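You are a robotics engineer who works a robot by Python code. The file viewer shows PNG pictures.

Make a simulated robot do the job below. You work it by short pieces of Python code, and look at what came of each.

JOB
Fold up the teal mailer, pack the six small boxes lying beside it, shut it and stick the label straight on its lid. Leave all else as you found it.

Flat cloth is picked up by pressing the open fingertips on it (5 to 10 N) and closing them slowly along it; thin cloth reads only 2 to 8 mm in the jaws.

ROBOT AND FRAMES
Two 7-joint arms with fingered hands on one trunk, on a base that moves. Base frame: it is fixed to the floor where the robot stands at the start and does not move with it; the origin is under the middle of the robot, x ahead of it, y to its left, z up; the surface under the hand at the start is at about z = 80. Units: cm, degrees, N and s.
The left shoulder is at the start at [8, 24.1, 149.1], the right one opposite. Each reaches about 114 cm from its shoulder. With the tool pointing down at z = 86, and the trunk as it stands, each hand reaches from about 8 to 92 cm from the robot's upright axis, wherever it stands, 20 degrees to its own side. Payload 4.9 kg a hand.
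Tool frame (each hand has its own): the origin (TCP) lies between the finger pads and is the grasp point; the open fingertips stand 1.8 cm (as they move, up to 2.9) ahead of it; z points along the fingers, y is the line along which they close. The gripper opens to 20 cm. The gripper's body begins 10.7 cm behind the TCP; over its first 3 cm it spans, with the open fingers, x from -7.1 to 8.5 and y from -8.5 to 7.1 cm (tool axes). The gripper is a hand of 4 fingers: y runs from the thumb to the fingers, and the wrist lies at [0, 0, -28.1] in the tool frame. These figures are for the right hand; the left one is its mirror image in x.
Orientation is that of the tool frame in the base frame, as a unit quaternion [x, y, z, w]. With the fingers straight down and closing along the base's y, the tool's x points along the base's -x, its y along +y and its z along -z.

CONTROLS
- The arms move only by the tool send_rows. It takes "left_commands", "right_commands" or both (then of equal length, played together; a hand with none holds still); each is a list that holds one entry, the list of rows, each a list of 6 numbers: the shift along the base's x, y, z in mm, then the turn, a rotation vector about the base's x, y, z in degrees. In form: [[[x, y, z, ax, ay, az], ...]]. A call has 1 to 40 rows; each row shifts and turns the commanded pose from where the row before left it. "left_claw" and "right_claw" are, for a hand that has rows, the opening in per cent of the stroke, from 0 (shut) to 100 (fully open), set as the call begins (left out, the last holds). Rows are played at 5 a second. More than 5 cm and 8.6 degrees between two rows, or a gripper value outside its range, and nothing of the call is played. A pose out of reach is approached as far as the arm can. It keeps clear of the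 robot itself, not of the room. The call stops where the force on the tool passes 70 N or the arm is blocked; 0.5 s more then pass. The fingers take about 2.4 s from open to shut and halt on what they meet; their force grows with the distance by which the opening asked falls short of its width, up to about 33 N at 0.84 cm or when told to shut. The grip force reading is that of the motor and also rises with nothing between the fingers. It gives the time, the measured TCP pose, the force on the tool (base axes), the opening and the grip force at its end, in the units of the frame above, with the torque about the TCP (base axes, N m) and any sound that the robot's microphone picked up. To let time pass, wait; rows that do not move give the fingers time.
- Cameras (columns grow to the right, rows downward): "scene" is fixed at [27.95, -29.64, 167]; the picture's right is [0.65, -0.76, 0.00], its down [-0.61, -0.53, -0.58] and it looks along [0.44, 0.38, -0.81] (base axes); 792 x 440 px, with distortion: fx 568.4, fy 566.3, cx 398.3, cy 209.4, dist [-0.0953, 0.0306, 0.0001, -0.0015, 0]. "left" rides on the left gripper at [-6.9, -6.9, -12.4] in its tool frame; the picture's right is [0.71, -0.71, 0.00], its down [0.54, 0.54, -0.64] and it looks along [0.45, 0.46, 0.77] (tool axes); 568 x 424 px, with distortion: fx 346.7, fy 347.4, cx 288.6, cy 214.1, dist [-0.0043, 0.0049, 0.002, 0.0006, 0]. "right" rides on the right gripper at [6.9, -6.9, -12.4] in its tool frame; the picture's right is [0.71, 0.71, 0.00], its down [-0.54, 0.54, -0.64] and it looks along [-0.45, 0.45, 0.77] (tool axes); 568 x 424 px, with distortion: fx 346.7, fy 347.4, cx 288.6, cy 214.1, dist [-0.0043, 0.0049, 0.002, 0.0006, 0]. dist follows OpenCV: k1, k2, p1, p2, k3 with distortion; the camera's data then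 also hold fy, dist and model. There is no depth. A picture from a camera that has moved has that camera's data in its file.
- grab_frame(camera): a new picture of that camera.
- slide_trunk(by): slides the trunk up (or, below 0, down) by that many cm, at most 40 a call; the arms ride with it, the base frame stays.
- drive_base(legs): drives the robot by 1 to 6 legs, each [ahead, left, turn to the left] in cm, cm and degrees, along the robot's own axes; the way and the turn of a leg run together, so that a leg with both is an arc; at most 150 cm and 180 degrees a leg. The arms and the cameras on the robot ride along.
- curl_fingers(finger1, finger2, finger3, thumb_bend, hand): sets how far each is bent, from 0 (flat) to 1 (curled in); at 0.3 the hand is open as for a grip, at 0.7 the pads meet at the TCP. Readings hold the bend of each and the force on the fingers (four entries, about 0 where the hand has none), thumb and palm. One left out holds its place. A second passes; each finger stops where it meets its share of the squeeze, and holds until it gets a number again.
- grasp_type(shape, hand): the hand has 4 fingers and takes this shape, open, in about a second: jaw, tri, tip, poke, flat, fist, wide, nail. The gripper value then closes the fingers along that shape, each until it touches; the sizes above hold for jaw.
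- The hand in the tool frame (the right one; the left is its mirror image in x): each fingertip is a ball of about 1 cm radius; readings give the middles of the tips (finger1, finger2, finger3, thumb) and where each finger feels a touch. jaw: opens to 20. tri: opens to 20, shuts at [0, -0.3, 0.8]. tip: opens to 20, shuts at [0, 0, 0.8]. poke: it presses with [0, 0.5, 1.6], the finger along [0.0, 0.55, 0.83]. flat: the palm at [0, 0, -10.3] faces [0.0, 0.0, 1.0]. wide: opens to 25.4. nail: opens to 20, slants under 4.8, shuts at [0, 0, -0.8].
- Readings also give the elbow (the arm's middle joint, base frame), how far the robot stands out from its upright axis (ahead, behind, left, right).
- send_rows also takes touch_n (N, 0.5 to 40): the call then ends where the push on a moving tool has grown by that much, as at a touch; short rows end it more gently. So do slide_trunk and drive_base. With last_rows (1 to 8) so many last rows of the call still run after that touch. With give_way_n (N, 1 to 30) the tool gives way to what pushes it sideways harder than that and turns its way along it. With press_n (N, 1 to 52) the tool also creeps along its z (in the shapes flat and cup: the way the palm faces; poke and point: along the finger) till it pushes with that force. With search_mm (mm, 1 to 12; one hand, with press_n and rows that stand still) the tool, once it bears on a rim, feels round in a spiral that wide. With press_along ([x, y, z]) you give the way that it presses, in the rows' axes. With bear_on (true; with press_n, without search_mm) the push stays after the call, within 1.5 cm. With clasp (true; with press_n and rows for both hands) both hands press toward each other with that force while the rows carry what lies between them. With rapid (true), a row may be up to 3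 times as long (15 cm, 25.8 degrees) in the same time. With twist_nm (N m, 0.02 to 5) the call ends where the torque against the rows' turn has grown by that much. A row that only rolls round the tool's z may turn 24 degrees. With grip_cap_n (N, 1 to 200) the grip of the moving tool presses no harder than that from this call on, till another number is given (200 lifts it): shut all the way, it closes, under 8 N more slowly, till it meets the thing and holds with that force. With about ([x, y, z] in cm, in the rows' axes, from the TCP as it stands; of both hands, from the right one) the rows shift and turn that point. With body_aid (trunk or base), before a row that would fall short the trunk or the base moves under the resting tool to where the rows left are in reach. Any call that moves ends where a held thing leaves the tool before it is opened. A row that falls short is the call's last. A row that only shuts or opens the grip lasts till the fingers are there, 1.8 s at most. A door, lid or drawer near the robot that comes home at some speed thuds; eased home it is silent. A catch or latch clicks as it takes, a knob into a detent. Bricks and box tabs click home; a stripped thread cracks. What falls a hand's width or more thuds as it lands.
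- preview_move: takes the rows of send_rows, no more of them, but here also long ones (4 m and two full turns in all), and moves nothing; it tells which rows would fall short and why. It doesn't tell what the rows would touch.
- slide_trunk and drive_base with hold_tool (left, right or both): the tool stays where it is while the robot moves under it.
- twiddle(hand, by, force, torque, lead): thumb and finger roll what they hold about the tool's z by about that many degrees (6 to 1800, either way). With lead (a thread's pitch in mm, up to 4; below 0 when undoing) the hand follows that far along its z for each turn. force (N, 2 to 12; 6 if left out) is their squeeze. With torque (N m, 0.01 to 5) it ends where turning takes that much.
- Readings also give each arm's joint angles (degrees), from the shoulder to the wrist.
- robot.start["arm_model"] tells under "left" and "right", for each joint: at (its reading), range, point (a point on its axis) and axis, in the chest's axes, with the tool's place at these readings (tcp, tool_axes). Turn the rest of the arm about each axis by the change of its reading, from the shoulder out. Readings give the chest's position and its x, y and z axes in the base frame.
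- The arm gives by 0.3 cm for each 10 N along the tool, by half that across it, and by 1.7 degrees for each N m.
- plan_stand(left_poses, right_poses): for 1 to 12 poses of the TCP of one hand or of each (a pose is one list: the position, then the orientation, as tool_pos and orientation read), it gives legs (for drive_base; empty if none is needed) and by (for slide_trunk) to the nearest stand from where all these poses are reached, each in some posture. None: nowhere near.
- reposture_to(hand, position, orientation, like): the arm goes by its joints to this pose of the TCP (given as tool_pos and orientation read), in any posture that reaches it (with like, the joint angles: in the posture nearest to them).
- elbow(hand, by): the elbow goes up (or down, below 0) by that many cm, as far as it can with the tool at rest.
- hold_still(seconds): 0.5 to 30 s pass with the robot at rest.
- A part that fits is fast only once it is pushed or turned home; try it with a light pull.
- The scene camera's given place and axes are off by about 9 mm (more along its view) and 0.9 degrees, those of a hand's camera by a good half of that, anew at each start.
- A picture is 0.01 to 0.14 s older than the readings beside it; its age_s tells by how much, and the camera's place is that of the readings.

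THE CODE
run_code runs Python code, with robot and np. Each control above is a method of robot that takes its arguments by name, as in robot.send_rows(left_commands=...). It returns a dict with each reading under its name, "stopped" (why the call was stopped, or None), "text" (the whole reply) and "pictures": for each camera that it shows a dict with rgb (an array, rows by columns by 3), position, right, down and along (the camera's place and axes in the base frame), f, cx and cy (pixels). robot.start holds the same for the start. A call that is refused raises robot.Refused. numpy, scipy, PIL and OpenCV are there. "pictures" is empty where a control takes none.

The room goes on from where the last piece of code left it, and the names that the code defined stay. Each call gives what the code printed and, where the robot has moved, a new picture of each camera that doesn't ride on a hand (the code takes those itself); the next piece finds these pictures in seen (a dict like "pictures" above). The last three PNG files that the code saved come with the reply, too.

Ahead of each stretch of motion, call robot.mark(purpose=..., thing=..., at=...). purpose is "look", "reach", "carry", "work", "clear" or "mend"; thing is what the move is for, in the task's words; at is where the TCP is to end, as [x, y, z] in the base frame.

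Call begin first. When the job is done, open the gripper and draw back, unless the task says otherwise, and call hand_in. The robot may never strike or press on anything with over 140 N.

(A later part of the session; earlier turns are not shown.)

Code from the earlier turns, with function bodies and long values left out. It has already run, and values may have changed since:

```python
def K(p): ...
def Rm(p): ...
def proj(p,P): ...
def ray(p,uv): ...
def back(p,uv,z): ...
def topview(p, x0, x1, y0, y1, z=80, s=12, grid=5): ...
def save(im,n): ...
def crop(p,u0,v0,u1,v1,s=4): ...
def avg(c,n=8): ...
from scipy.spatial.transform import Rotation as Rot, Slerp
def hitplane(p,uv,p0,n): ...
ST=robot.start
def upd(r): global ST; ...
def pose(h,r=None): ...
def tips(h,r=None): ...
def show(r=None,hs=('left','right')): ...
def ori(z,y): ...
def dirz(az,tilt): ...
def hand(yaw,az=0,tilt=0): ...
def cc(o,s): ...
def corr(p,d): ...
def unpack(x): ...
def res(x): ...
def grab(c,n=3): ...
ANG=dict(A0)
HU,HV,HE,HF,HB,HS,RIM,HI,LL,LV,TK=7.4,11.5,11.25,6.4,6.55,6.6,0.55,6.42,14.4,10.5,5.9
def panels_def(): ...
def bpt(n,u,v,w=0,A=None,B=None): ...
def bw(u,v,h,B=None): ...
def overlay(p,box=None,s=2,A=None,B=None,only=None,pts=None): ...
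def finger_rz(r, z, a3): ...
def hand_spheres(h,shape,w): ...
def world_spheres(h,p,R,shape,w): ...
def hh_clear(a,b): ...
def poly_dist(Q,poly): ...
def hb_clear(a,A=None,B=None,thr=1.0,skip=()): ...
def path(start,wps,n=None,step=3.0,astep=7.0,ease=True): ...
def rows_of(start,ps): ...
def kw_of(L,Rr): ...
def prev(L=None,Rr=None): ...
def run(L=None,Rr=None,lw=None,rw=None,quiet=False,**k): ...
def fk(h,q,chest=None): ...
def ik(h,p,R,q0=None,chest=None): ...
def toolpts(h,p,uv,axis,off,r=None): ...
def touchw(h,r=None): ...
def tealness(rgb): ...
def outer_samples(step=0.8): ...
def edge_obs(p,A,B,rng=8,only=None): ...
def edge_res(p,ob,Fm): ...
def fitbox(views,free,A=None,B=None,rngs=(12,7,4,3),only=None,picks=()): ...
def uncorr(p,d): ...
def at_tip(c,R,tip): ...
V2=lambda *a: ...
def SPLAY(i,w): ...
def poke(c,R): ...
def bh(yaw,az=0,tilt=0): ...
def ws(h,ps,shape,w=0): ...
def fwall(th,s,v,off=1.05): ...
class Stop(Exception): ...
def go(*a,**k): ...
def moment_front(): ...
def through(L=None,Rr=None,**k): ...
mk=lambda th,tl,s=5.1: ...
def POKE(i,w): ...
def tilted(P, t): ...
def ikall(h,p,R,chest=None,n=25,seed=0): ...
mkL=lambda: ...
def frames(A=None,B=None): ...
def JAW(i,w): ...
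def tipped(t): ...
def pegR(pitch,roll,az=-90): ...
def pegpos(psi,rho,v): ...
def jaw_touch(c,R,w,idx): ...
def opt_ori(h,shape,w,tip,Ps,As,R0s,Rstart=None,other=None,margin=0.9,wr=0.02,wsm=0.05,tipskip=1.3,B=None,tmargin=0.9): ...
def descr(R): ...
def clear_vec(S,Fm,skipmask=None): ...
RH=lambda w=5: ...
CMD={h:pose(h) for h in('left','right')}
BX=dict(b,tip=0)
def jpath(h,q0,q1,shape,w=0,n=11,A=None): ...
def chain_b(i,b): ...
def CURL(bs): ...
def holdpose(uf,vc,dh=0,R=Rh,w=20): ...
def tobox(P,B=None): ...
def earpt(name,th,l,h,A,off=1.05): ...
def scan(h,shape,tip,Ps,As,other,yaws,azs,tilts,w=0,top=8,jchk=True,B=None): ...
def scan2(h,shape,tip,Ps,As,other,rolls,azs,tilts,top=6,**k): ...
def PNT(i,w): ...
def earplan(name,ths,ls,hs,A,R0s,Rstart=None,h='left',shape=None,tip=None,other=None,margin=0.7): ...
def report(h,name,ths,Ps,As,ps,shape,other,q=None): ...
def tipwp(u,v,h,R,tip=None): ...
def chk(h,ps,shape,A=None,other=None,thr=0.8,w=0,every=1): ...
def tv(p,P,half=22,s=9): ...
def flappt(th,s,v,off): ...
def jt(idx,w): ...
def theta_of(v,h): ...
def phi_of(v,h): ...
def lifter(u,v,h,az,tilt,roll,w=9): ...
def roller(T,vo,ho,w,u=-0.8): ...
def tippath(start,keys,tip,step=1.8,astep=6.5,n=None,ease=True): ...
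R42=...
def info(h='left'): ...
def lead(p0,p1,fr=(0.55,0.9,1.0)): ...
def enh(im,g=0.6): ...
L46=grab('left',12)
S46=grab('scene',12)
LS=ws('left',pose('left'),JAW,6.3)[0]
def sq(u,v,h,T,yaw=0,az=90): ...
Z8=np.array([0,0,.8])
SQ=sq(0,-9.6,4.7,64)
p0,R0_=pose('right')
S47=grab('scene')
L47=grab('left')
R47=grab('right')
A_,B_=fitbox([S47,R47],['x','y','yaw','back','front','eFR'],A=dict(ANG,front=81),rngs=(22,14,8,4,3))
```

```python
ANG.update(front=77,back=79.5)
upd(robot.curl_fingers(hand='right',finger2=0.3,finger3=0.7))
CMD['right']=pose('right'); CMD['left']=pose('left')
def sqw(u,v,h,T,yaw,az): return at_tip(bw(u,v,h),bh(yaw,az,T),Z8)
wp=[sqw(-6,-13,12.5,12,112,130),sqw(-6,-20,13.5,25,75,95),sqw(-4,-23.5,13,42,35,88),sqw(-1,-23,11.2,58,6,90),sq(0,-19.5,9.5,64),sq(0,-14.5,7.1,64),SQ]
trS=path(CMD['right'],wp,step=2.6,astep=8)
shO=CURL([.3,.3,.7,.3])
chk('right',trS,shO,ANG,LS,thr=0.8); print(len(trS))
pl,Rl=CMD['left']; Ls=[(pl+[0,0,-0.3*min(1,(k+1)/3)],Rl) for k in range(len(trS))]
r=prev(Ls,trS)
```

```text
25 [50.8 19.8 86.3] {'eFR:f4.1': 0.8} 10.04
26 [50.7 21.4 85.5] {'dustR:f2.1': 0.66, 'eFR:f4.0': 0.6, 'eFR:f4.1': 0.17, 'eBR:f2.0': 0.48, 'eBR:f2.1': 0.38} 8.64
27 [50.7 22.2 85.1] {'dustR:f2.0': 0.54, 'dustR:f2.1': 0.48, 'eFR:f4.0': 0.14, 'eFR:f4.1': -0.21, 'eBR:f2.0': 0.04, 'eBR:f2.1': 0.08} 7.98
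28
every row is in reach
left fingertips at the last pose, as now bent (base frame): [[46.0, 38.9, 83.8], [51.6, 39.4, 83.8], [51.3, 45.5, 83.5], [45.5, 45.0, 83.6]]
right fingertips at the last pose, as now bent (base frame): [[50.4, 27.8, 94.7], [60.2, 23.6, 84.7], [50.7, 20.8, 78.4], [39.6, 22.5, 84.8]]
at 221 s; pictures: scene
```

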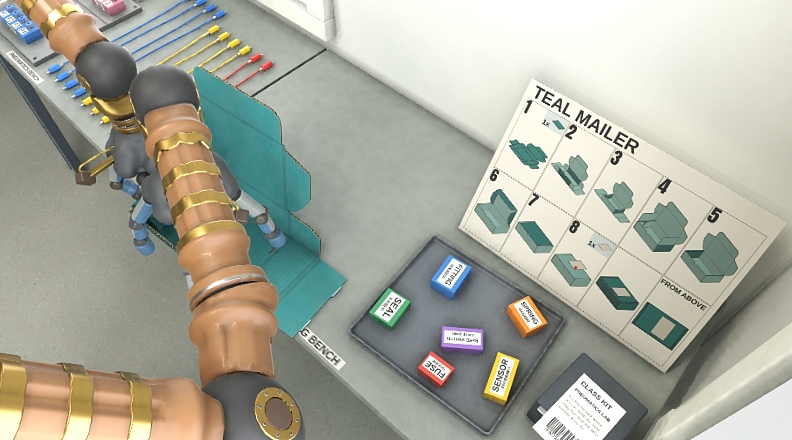

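```python
run([(pl+[0,0,-0.15],Rl),(pl+[0,0,-0.32],Rl)],quiet=True); info()
through(None,trS[:22]); print(ST['right_fingertips']); info()
S48=grab('scene'); L48=grab('left'); R48=grab('right')
A_,B_=fitbox([S48,R48],['x','y','yaw','back','front','eFR','eBR'],A=ANG,rngs=(22,14,8,4,3))
save(overlay(S48,(20,20,420,380),3,A=A_,B=B_),'a.png'); save(overlay(R48,A=A_,B=B_),'b.png'); save(overlay(L48,A=A_,B=B_,only=['front','sL']),'c.png')
```

```text
222.1 stop None w 4.59 F [0.9, 1.4, 6.0] ff [4.1, 1.7, 2.9, 0.0, 2.0, 0.1] tips [[-3.66, 6.57, 4.09], [1.87, 6.76, 4.14], [1.86, 12.78, 3.72], [-3.89, 12.69, 3.81]] | other [0.5, -0.2, 0.6] [0.0, 0.0, 0.0, 0.0, 0.0, 0.1]
t 226.9 stopped: None
right pos [51.29 11.47 90.32] z [-0.05  0.89 -0.46] y [1.   0.06 0.01] F [-0.9, 0.0, 1.2] w 13.98 fingers ff [0.1, 0.1, 0.0, 0.1, 0.1, 0.1]
   q [84.1, 25.0, -84.6, 85.0, 87.5, -92.8, -5.0] elb [11.45, -10.92, 108.75] tips [[50.78, 17.16, 99.74], [62.19, 12.89, 90.05], [51.32, 11.68, 89.06], [40.22, 11.57, 89.74]]
  + left_touch [[-3.99, -0.36, 1.95], [0.52, 3.86, 1.93], [3.65, 0.28, 0.73], [-0.63, -3.54, 0.66]]
  + right joints allow a turn about the tool's z of [170.0, -160.0]
[[10.99, -0.04, 0.79], [-0.02, 10.96, 0.84], [-1.03, 0.03, 0.76], [-0.04, -11.05, 0.91]]
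226.9 stop None w 4.52 F [0.4, 1.7, 7.7] ff [2.3, 2.9, 2.6, 0.1, 2.0, 0.0] tips [[-3.68, 6.7, 4.03], [1.86, 6.88, 4.02], [1.84, 12.86, 3.72], [-3.87, 12.71, 3.74]] | other [-0.9, 0.0, 1.2] [0.1, 0.1, 0.0, 0.1, 0.1, 0.1]
{'x': (50.67, 0.04), 'y': (32.91, 0.02), 'yaw': (4.21, 0.12), 'back': (80.74, 0.14), 'front': (79.5, 1.68), 'eFR': (-4.08, 1.72), 'eBR': (0.04, 0.59)} [101, 52] med 0.58
at 227 s; pictures: scene, a.png, b.png, c.png
```

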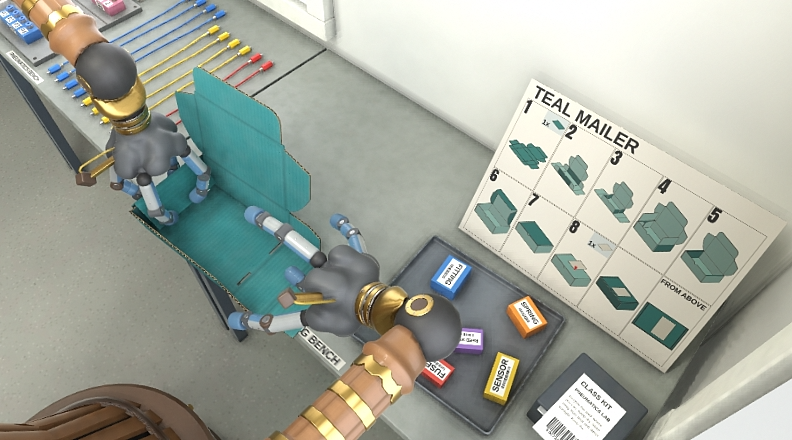

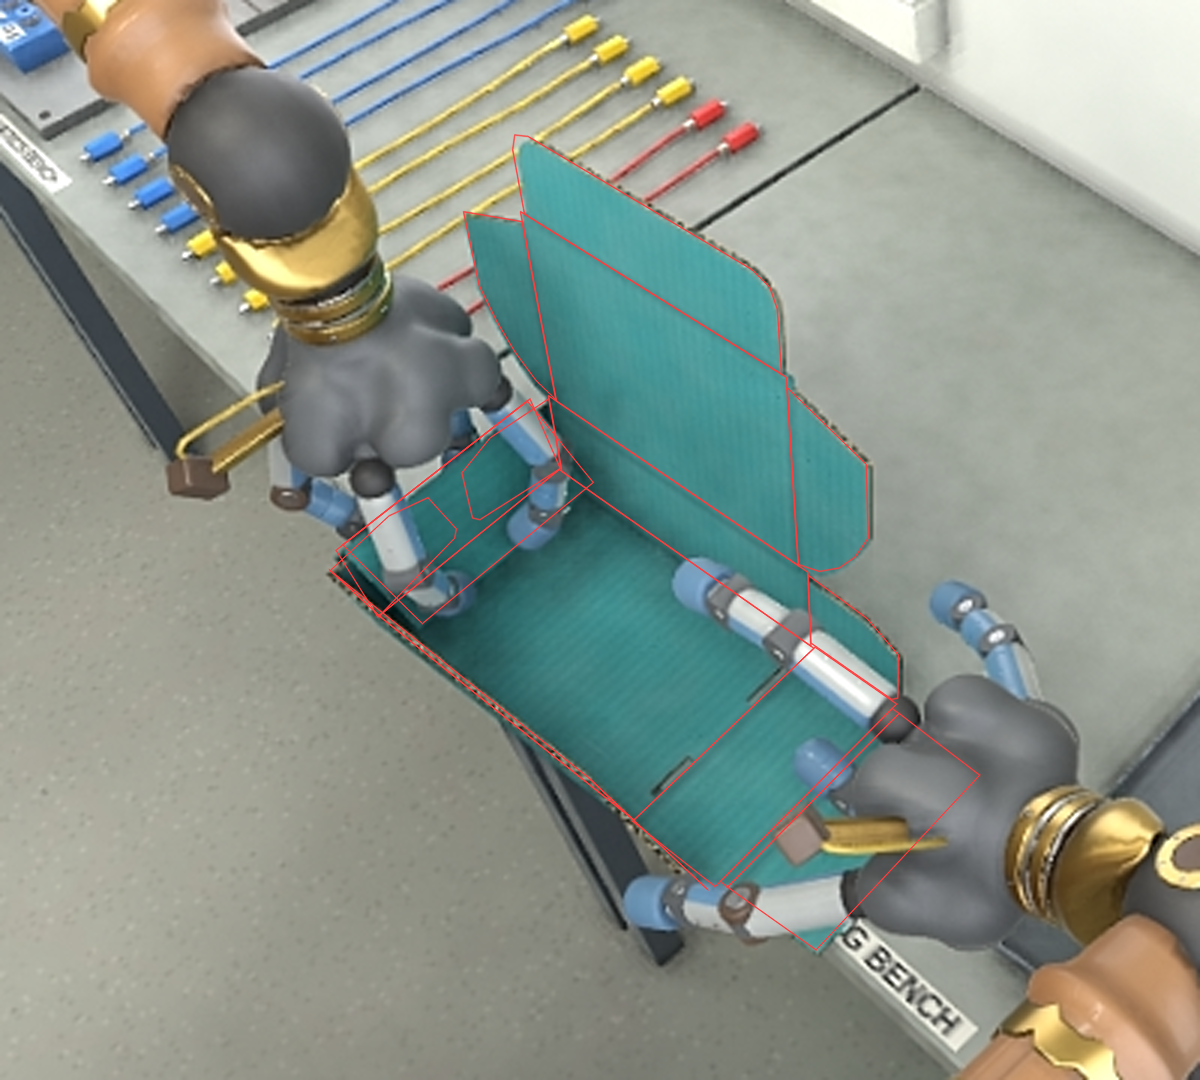

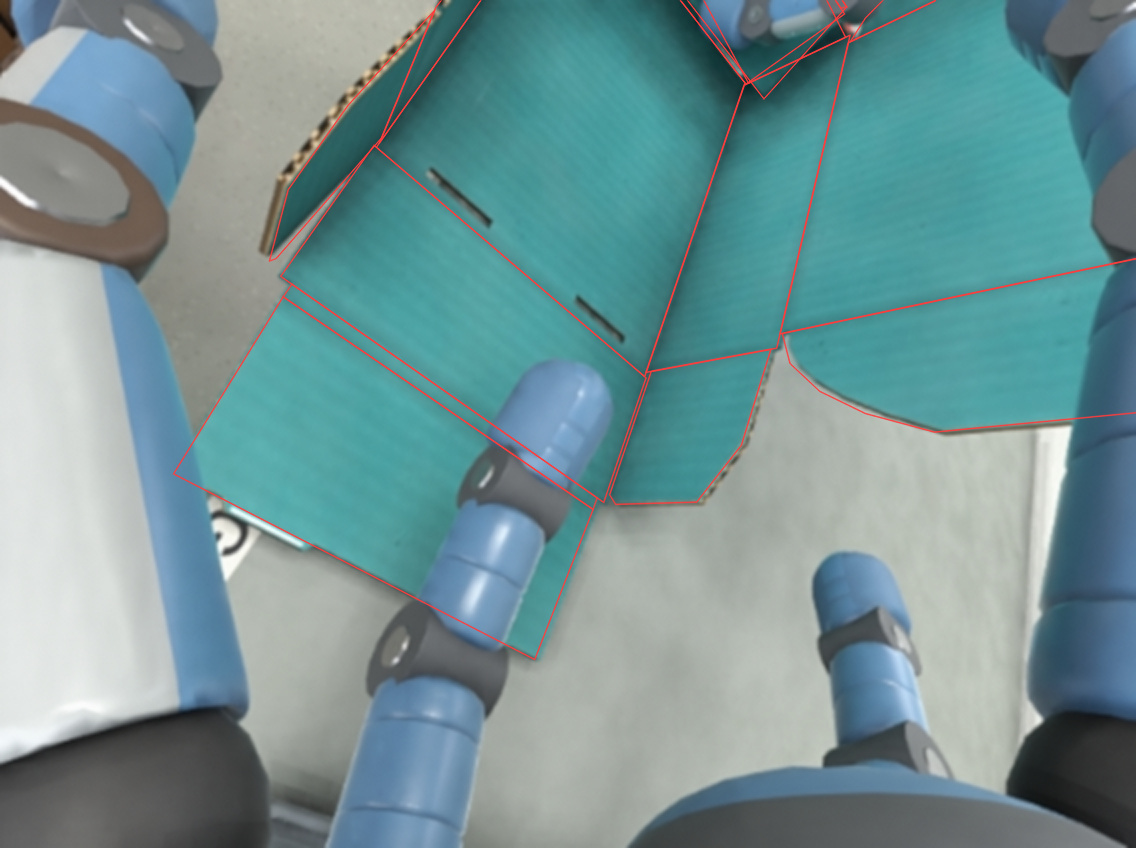

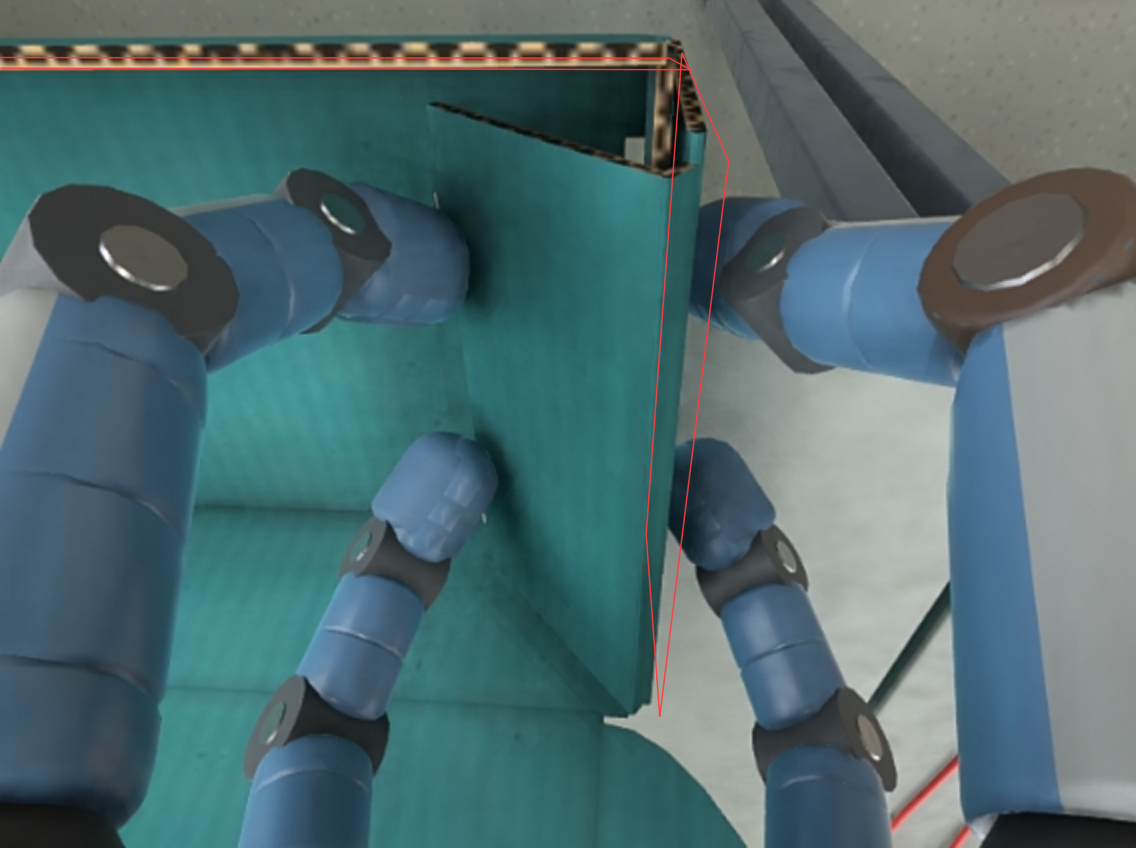

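```python
_frames1=frames if '_frames1' not in globals() else _frames1
def frames(A=None,B=None):
    B=B or BX; Fm=_frames1(A,B); t=B.get('roll',0)
    if t:
        a=np.radians(B['yaw']); Rt=Rot.from_rotvec(-np.radians(t)*np.array([np.cos(a),np.sin(a),0])).as_matrix(); o=bw(0,HV*np.sign(t),0,B)
        Fm={n:(Rt@R,Rt@(p-o)+o) for n,(R,p) in Fm.items()}
    return Fm
BX['roll']=0
A_,B_=fitbox([S48,R48,L48],['x','y','yaw','roll','back','front','eFR','eBR','sR','lid'],A=ANG,B=dict(BX,roll=1.5,yaw=3.7,x=50.3),rngs=(14,8,4,3))
save(overlay(S48,(20,20,420,380),3,A=A_,B=B_),'a.png'); save(overlay(R48,A=A_,B=B_),'b.png'); save(overlay(L48,A=A_,B=B_,only=['front','sL','r1L','r2L','eFL']),'c.png')
```

```text
{'x': (50.48, 0.02), 'y': (32.81, 0.03), 'yaw': (4.59, 0.07), 'roll': (0.18, 0.09), 'back': (79.58, 0.48), 'front': (81.65, 0.59), 'eFR': (-5.39, 0.43), 'eBR': (0.45, 0.59), 'sR': (1.13, 0.37), 'lid': (1.94, 0.66)} [100, 54, 8] med 0.47
at 227 s; pictures: a.png, b.png, c.png
```

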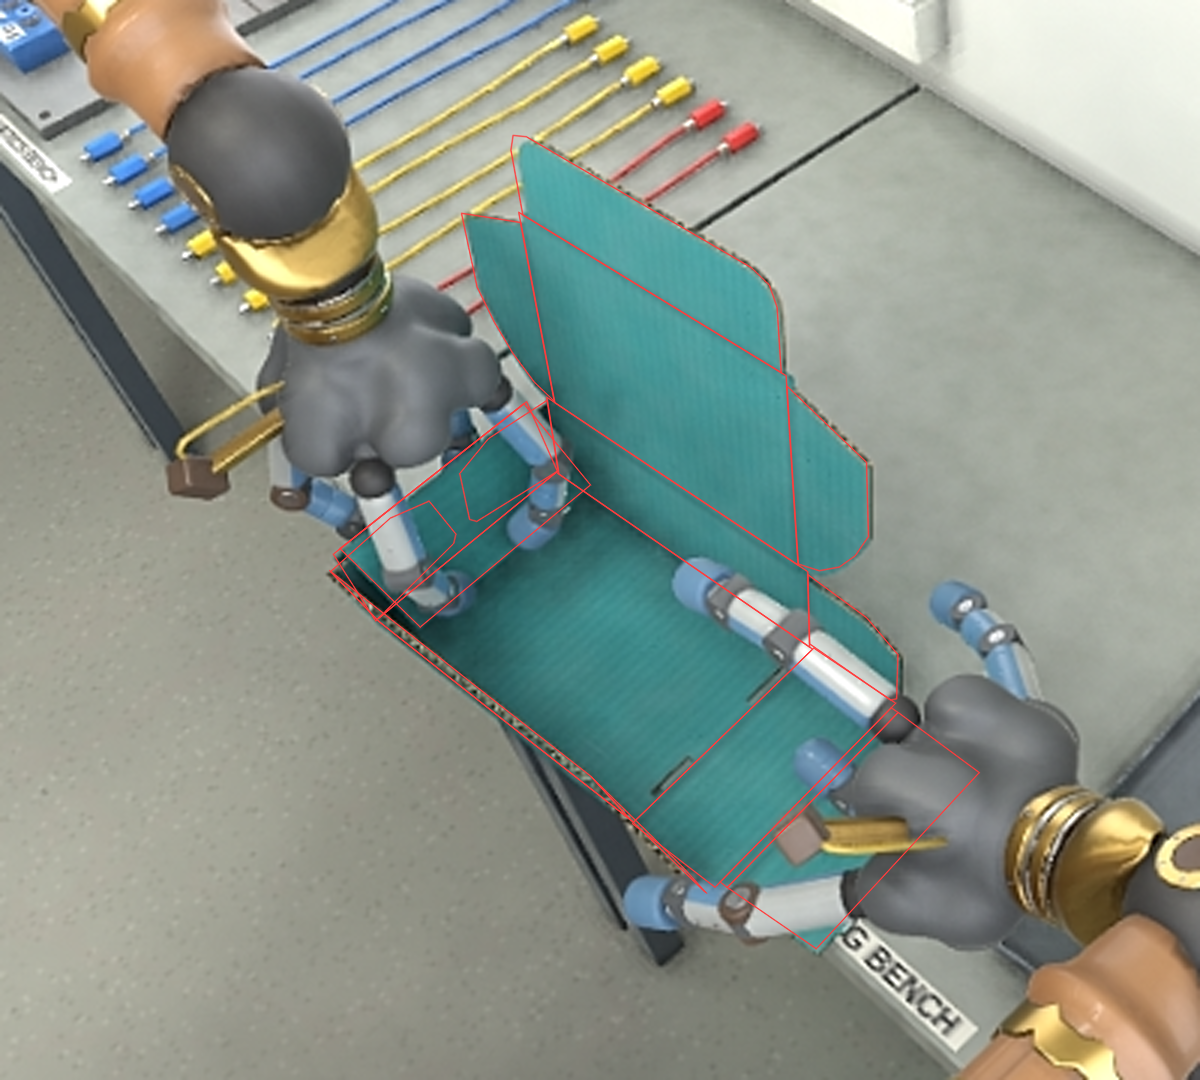

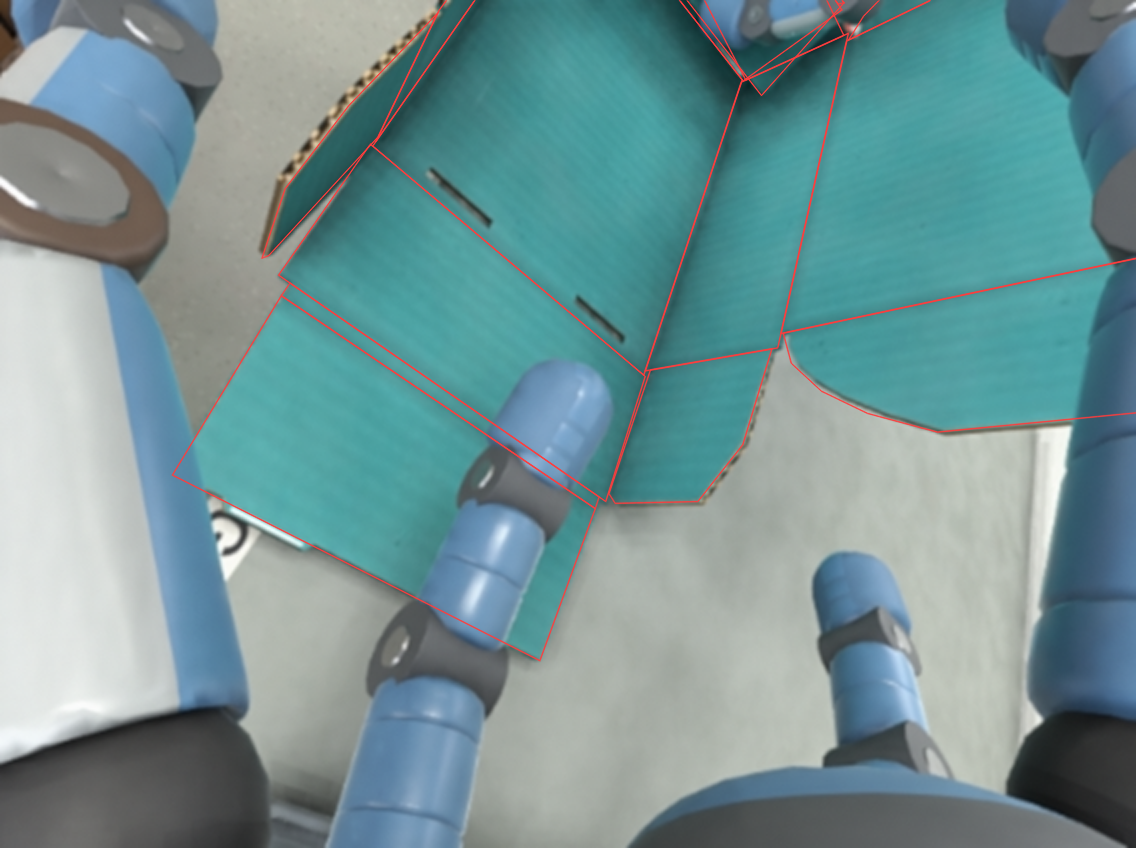

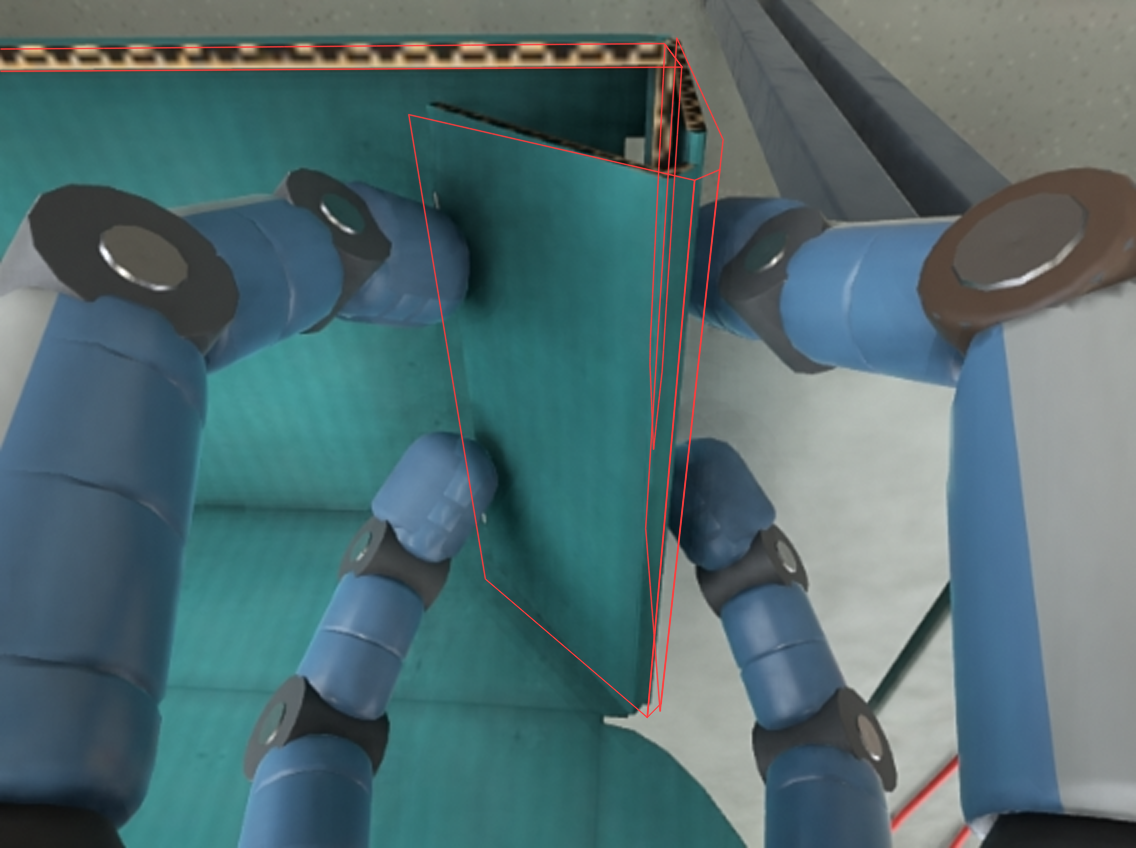

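```python
BX.update(x=50.48,y=32.78,yaw=4.55,roll=0); ANG.update(back=80,front=81.6,sL=90,lid=1.5,sR=0.5)
SQ=sq(0,-9.6,4.8,64); CMD['right']=pose('right')
ap=path(CMD['right'],[sq(0,-14.5,7.2,64),SQ],step=2.2)
chk('right',ap,shO,ANG,LS,thr=0.4)
robot.mark(purpose='reach',thing='front and back wall of the teal mailer',at=SQ[0].round(1).tolist())
through(None,ap)
robot.mark(purpose='work',thing='front and back wall of the teal mailer',at=SQ[0].round(1).tolist())
upd(robot.curl_fingers(hand='right',finger2=0.425,thumb_bend=0.425)); info('right'); info()
upd(robot.hold_still(seconds=0.8)); info('right'); info()
S49=grab('scene'); L49=grab('left'); R49=grab('right')
A_,B_=fitbox([S49,R49,L49],['x','y','yaw','roll','back','front','lid'],A=dict(ANG,front=88,back=88),rngs=(25,14,8,4,3))
save(overlay(S49,(20,20,420,380),3,A=A_,B=B_),'a.png'); save(overlay(R49,A=A_,B=B_),'b.png'); save(overlay(L49,A=A_,B=B_,only=['front','sL']),'c.png')
```

```text
6 [51.4 21.9 85.5] {'eFR:f4.1': 0.32} 8.29
7 [51.3 22.5 85.2] {'eFR:f4.0': 0.13, 'eFR:f4.1': 0.12, 'eBR:f2.0': 0.14, 'eBR:f2.1': 0.17} 7.77
t 229.0 stopped: None
right pos [51.4  22.48 85.19] z [-0.07  0.89 -0.44] y [ 1.    0.07 -0.  ] F [0.2, 0.0, 0.0] w 13.98 fingers ff [0.1, 0.1, 0.0, 0.0, 0.0, 0.0]
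   q [77.4, 19.5, -87.2, 81.1, 83.9, -84.3, -5.8] elb [12.49, -6.22, 106.91] tips [[50.96, 28.03, 94.7], [62.27, 24.03, 84.79], [51.41, 22.71, 83.93], [40.32, 22.46, 84.76]]
  + left_touch [[-4.02, -0.27, 2.04], [0.55, 3.83, 1.9], [3.55, 0.37, 0.72], [-0.61, -3.61, 0.7]]
  + right joints allow a turn about the tool's z of [180.0, -160.0]
230.2 stop None w 11.85 F [-1.5, 2.8, -0.5] ff [0.1, 6.3, 0.0, 0.0, 7.4, 0.0] tips [[0.01, -4.72, 14.56], [9.76, -9.53, 4.66], [0.09, -10.08, 3.8], [-7.5, -9.76, 4.78]] | other [1.0, -1.6, 4.5] [3.6, 1.6, 2.3, 0.0, 0.4, 0.0]
230.2 stop None w 4.53 F [1.0, -1.6, 4.5] ff [3.6, 1.6, 2.3, 0.0, 0.4, 0.0] tips [[-3.81, 6.44, 4.14], [1.63, 6.53, 4.06], [1.77, 12.51, 3.76], [-3.88, 12.45, 3.78]] | other [-1.5, 2.8, -0.5] [0.1, 6.3, 0.0, 0.0, 7.4, 0.0]
231.0 stop None w 12.15 F [-0.2, -2.0, 0.3] ff [0.0, 3.3, 0.0, 0.0, 3.4, 0.0] tips [[-0.17, -4.84, 14.64], [8.98, -9.52, 4.74], [-0.16, -10.18, 3.87], [-8.27, -9.44, 4.75]] | other [0.6, -0.2, 4.7] [2.7, 2.2, 2.0, 0.0, 1.1, 0.0]
231.0 stop None w 4.47 F [0.6, -0.2, 4.7] ff [2.7, 2.2, 2.0, 0.0, 1.1, 0.0] tips [[-4.0, 6.47, 4.08], [1.6, 6.5, 4.05], [1.74, 12.48, 3.75], [-3.91, 12.44, 3.77]] | other [-0.2, -2.0, 0.3] [0.0, 3.3, 0.0, 0.0, 3.4, 0.0]
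{'x': (50.48, 0.05), 'y': (32.98, 0.02), 'yaw': (4.37, 0.1), 'roll': (-0.57, 0.21), 'back': (78.65, 0.76), 'front': (76.46, 0.51), 'lid': (3.29, 0.89)} [110, 8, 24] med 0.61
at 231 s; pictures: scene, a.png, b.png, c.png
```

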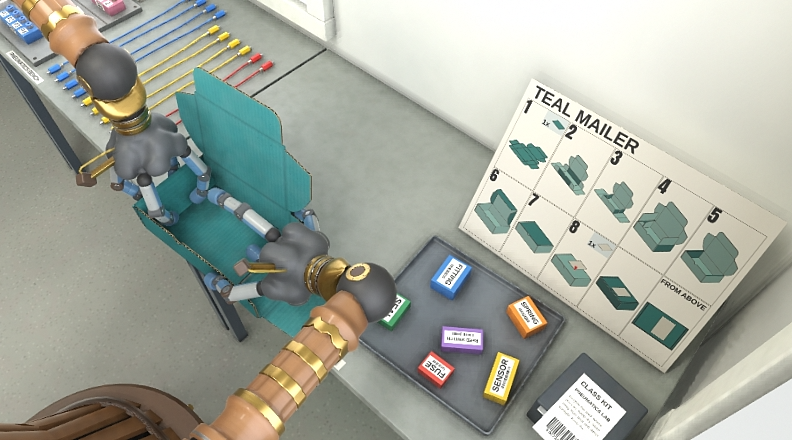

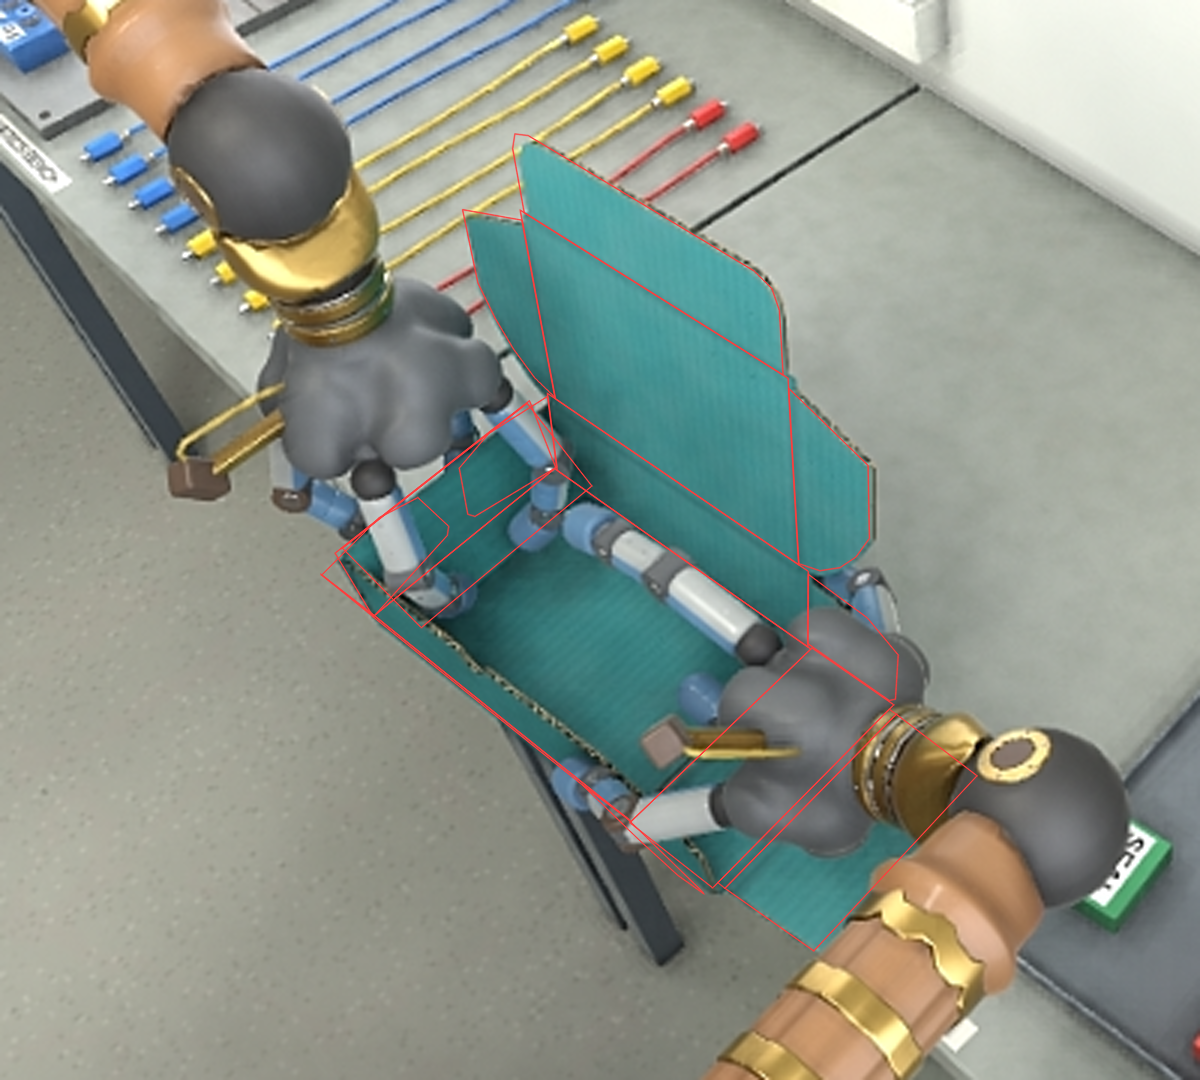

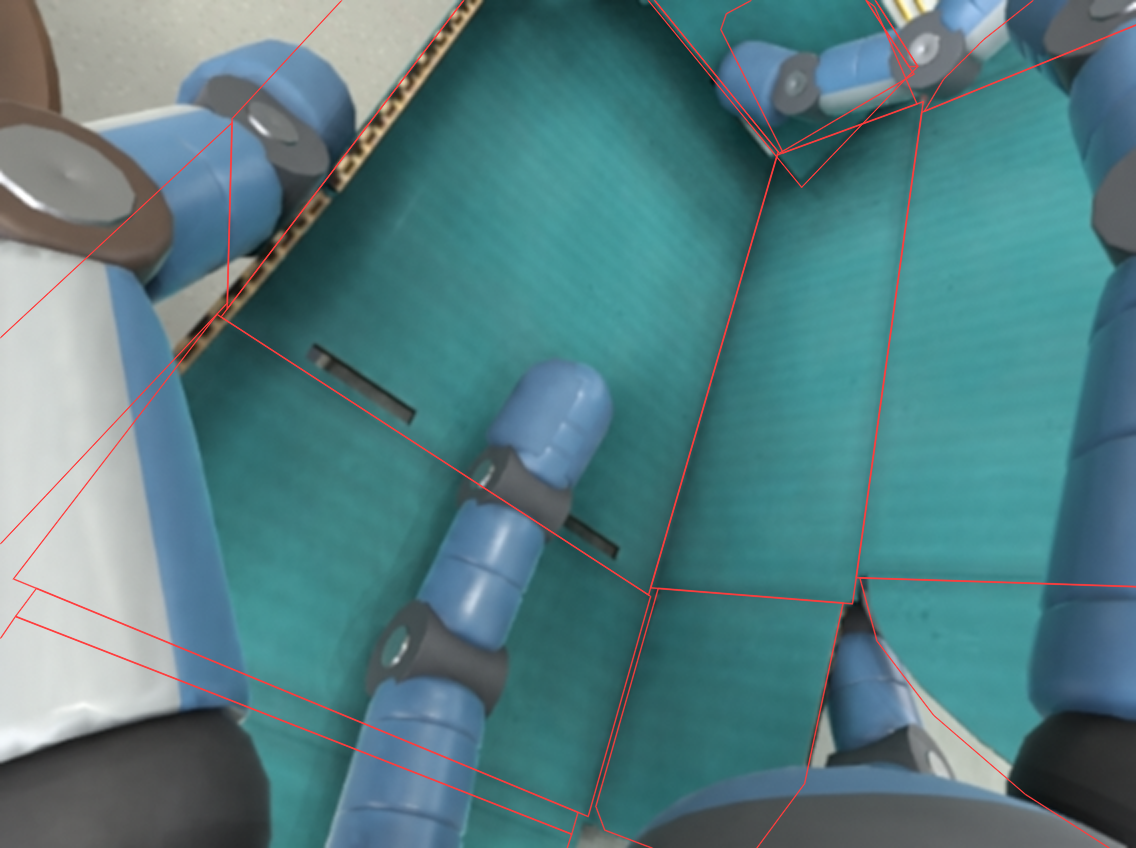

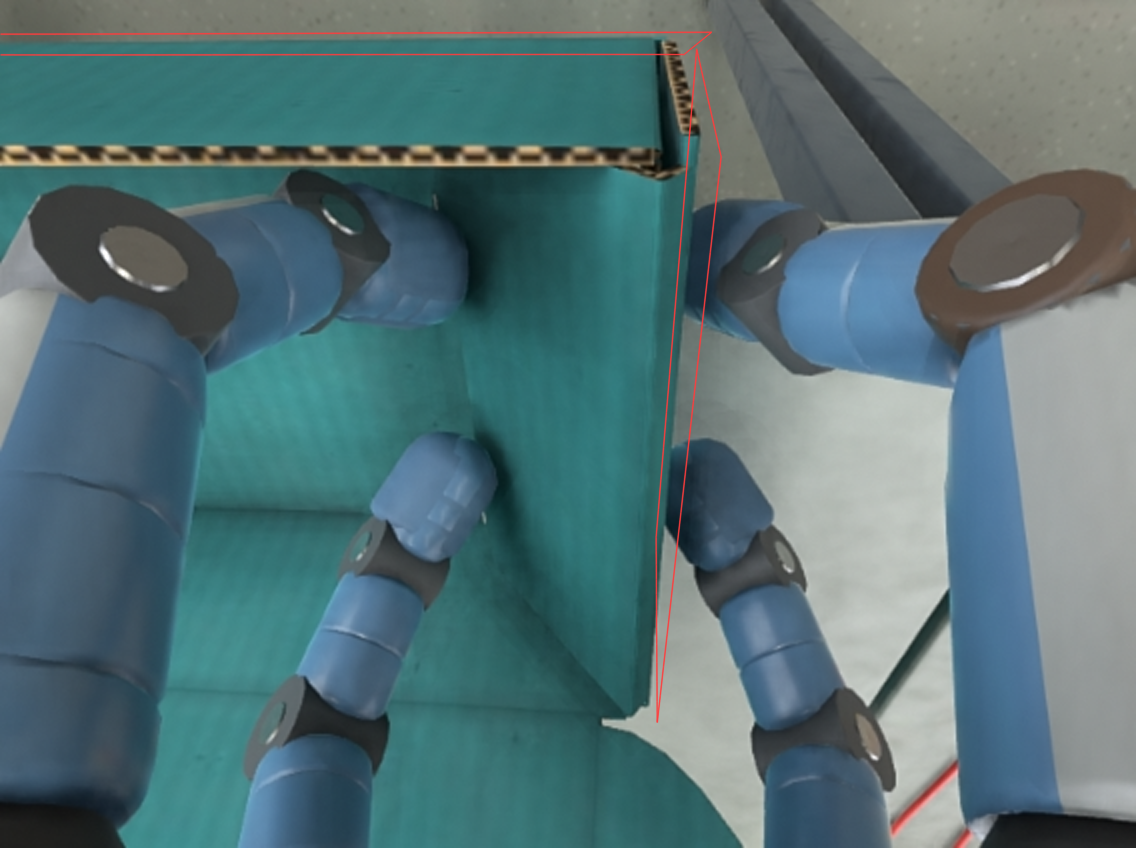

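```python
pl,Rl=CMD['left']
r=run([(pl+[0,0,0.3],Rl),(pl+[0,0,0.45],Rl)],[CMD['right']]*2,grip_cap_n=200,quiet=True); info(); info('right')
upd(robot.curl_fingers(hand='right',finger2=0.435,thumb_bend=0.41)); info('right'); info(); print(ST['right_fingertips'])
S50=grab('scene'); L50=grab('left'); R50=grab('right')
A_,B_=fitbox([S50,R50,L50],['x','y','yaw','back','lid'],A=dict(ANG,front=92,back=85),rngs=(25,14,8,4,3))
save(overlay(S50,(20,20,420,380),3,A=A_,B=B_),'a.png'); save(overlay(R50,A=A_,B=B_),'b.png'); save(overlay(L50,A=A_,B=B_,only=['front','sL']),'c.png')
```

```text
231.8 stop None w 4.4 F [2.7, 1.2, 0.1] ff [0.8, 1.8, 1.6, 0.0, 1.5, 0.0] tips [[-3.99, 6.6, 4.19], [1.69, 6.65, 4.18], [1.85, 12.55, 3.84], [-3.83, 12.58, 3.94]] | other [-1.2, -1.2, 0.8] [0.0, 4.4, 0.0, 0.1, 6.0, 0.1]
231.8 stop None w 12.11 F [-1.2, -1.2, 0.8] ff [0.0, 4.4, 0.0, 0.1, 6.0, 0.1] tips [[-0.04, -4.73, 14.66], [9.14, -9.48, 4.81], [-0.01, -10.07, 3.89], [-8.09, -9.73, 4.88]] | other [2.7, 1.2, 0.1] [0.8, 1.8, 1.6, 0.0, 1.5, 0.0]
233.0 stop None w 12.01 F [-4.1, -1.2, 0.7] ff [0.0, 8.6, 0.1, 0.0, 11.9, 0.0] tips [[-0.13, -4.67, 14.62], [8.3, -9.41, 4.58], [-0.05, -10.01, 3.85], [-7.94, -9.68, 4.86]] | other [2.6, 0.6, 0.1] [1.4, 0.1, 1.7, 0.0, 1.3, 0.0]
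233.0 stop None w 4.13 F [2.6, 0.6, 0.1] ff [1.4, 0.1, 1.7, 0.0, 1.3, 0.0] tips [[-3.8, 6.98, 4.02], [1.55, 6.78, 4.01], [2.01, 12.58, 3.83], [-3.81, 12.65, 3.9]] | other [-4.1, -1.2, 0.7] [0.0, 8.6, 0.1, 0.0, 11.9, 0.0]
[[10.99, -0.04, 0.79], [-0.12, 8.38, 0.91], [-1.03, 0.03, 0.76], [0.03, -7.86, 0.67]]
{'x': (52.41, 0.06), 'y': (33.37, 0.02), 'yaw': (3.92, 0.2), 'back': (106.22, 0.46), 'lid': (-14.09, 0.61)} [54, 12, 12] med 0.61
at 233 s; pictures: scene, a.png, b.png, c.png
```

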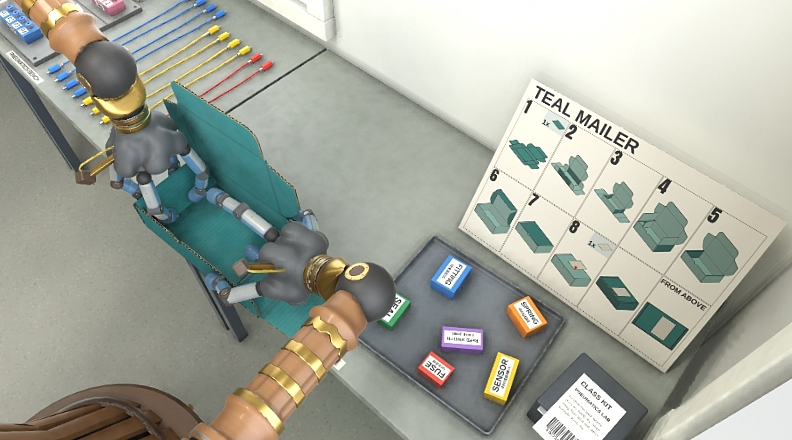

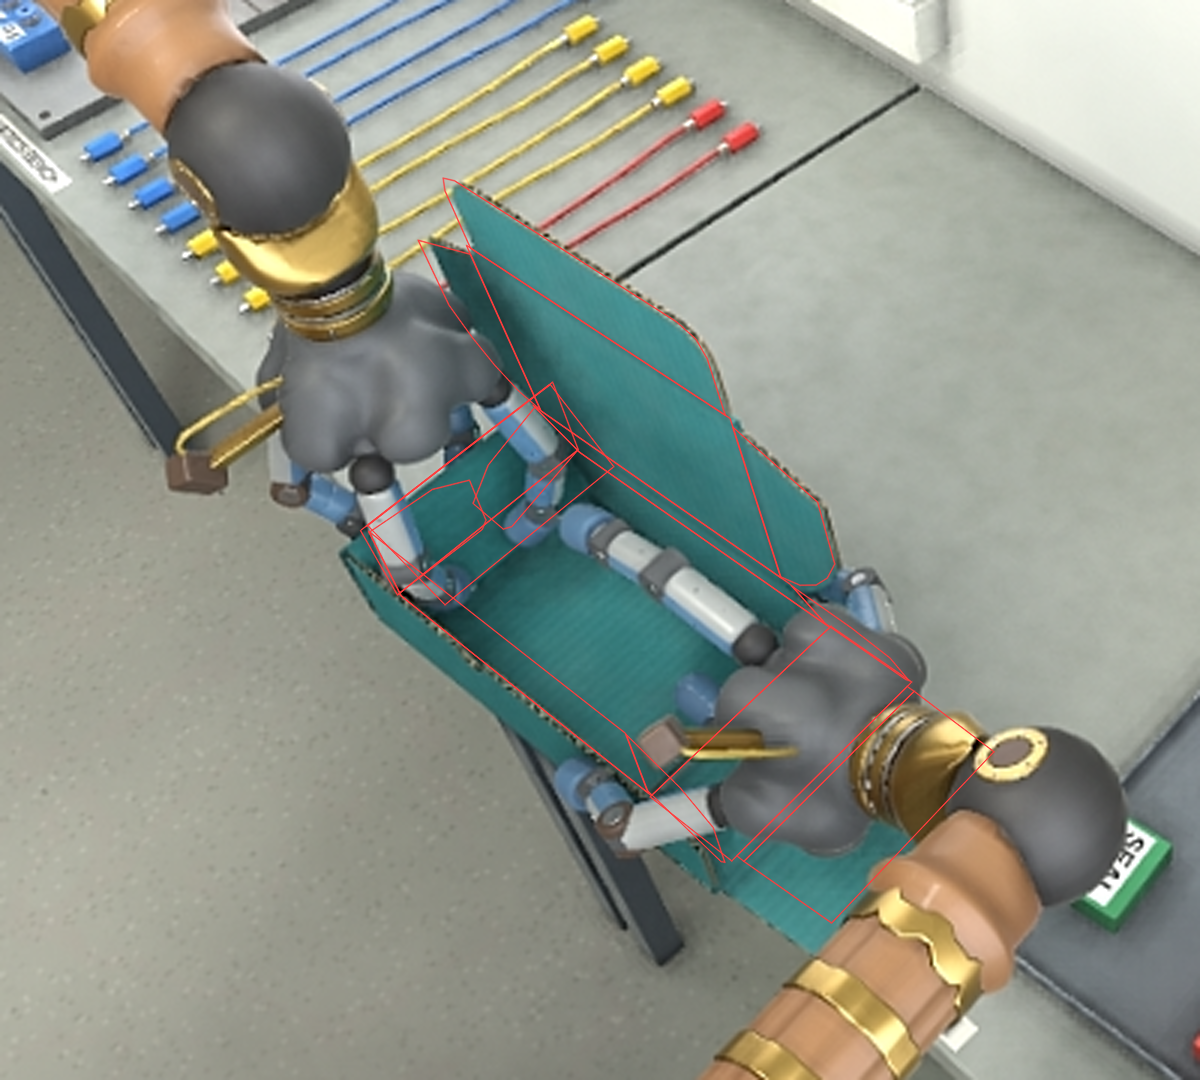

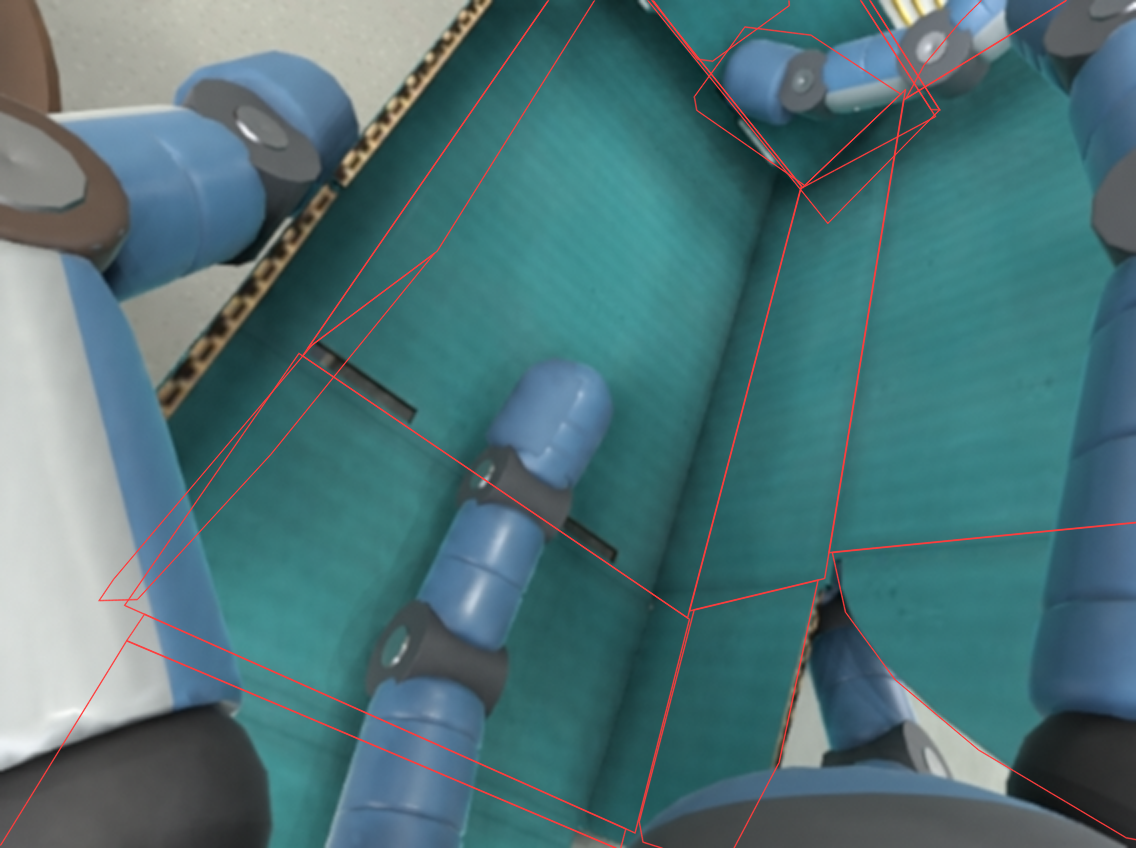

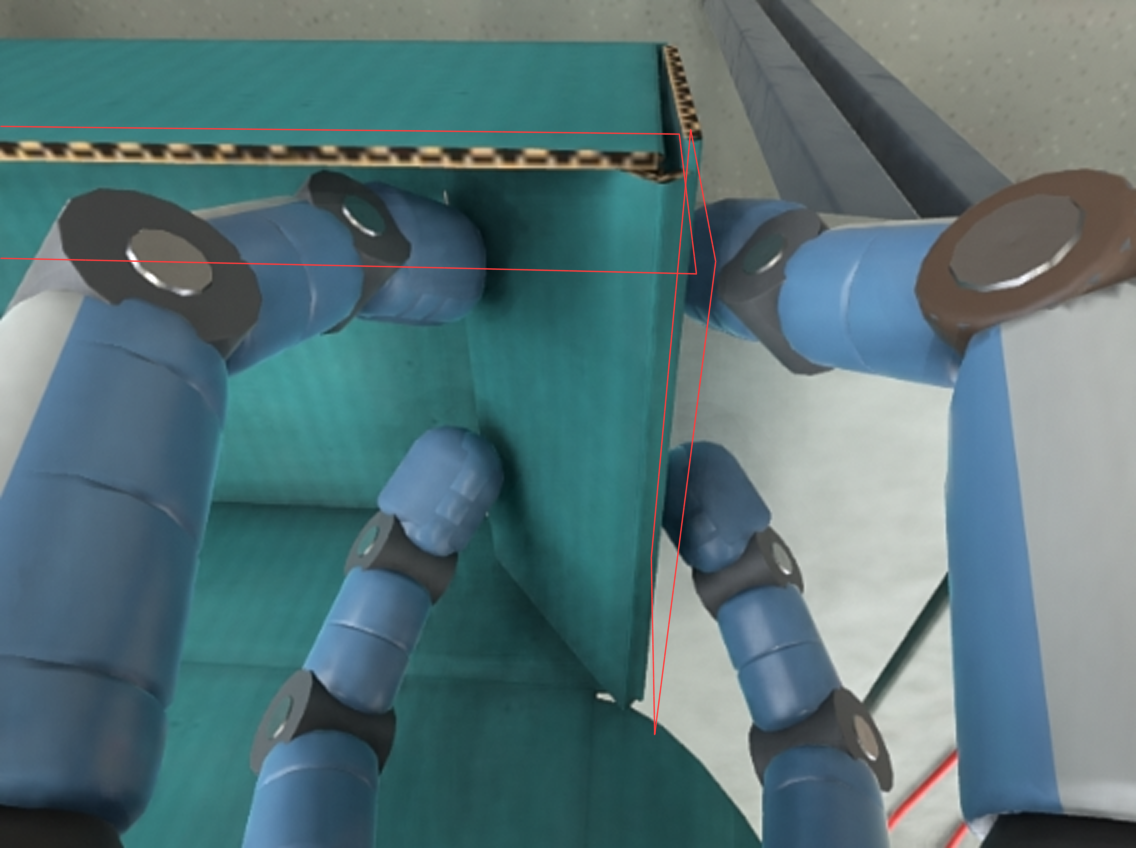

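```python
A_,B_=fitbox([S50,R50,L50],['x','y','yaw','back','front'],A=dict(ANG,front=93,back=89,lid=1),rngs=(8,5,4,3))
print(tobox(tips('right'),B_).round(2),tobox(np.array([t for t in touchw('right') if t]),B_).round(2))
robot.mark(purpose='work',thing='left inner wall of the teal mailer',at=pose('left')[0].round(1).tolist())
upd(robot.curl_fingers(hand='left',finger1=0.68,finger2=0.68)); info(); print(ST['left_fingertips'])
S51=grab('scene'); L51=grab('left'); R51=grab('right')
save(overlay(S51,(20,20,420,380),3,A=A_,B=B_),'a.png'); save(overlay(R51,A=A_,B=B_,only=['base','front','back']),'b.png'); save(overlay(L51,A=A_,B=B_,only=['front','sL']),'c.png')
```

```text
{'x': (50.72, 0.03), 'y': (33.15, 0.02), 'yaw': (3.13, 0.09), 'back': (91.32, 0.12), 'front': (89.81, 0.28)} [79, 11, 19] med 0.8
[[ -0.27  -5.03  14.62]
 [  8.27  -9.56   4.58]
 [ -0.06 -10.36   3.85]
 [ -7.96 -10.23   4.86]] [[  7.44  -9.61   4.56]
 [ -7.29 -10.23   4.78]]
234.4 stop None w 3.64 F [2.4, 2.1, 0.7] ff [0.0, 1.5, 1.4, 0.1, 1.9, 0.2] tips [[-3.05, 7.52, 3.88], [0.69, 7.95, 3.52], [1.9, 12.54, 3.88], [-3.79, 12.8, 3.81]] | other [-2.7, -2.6, 1.8] [0.0, 7.0, 0.0, 0.1, 10.0, 0.0]
[[-2.98, 0.12, 1.02], [0.05, 2.37, 1.33], [4.06, -0.12, 0.67], [0.1, -4.22, 0.76]]
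at 235 s; pictures: scene, a.png, b.png, c.png
```

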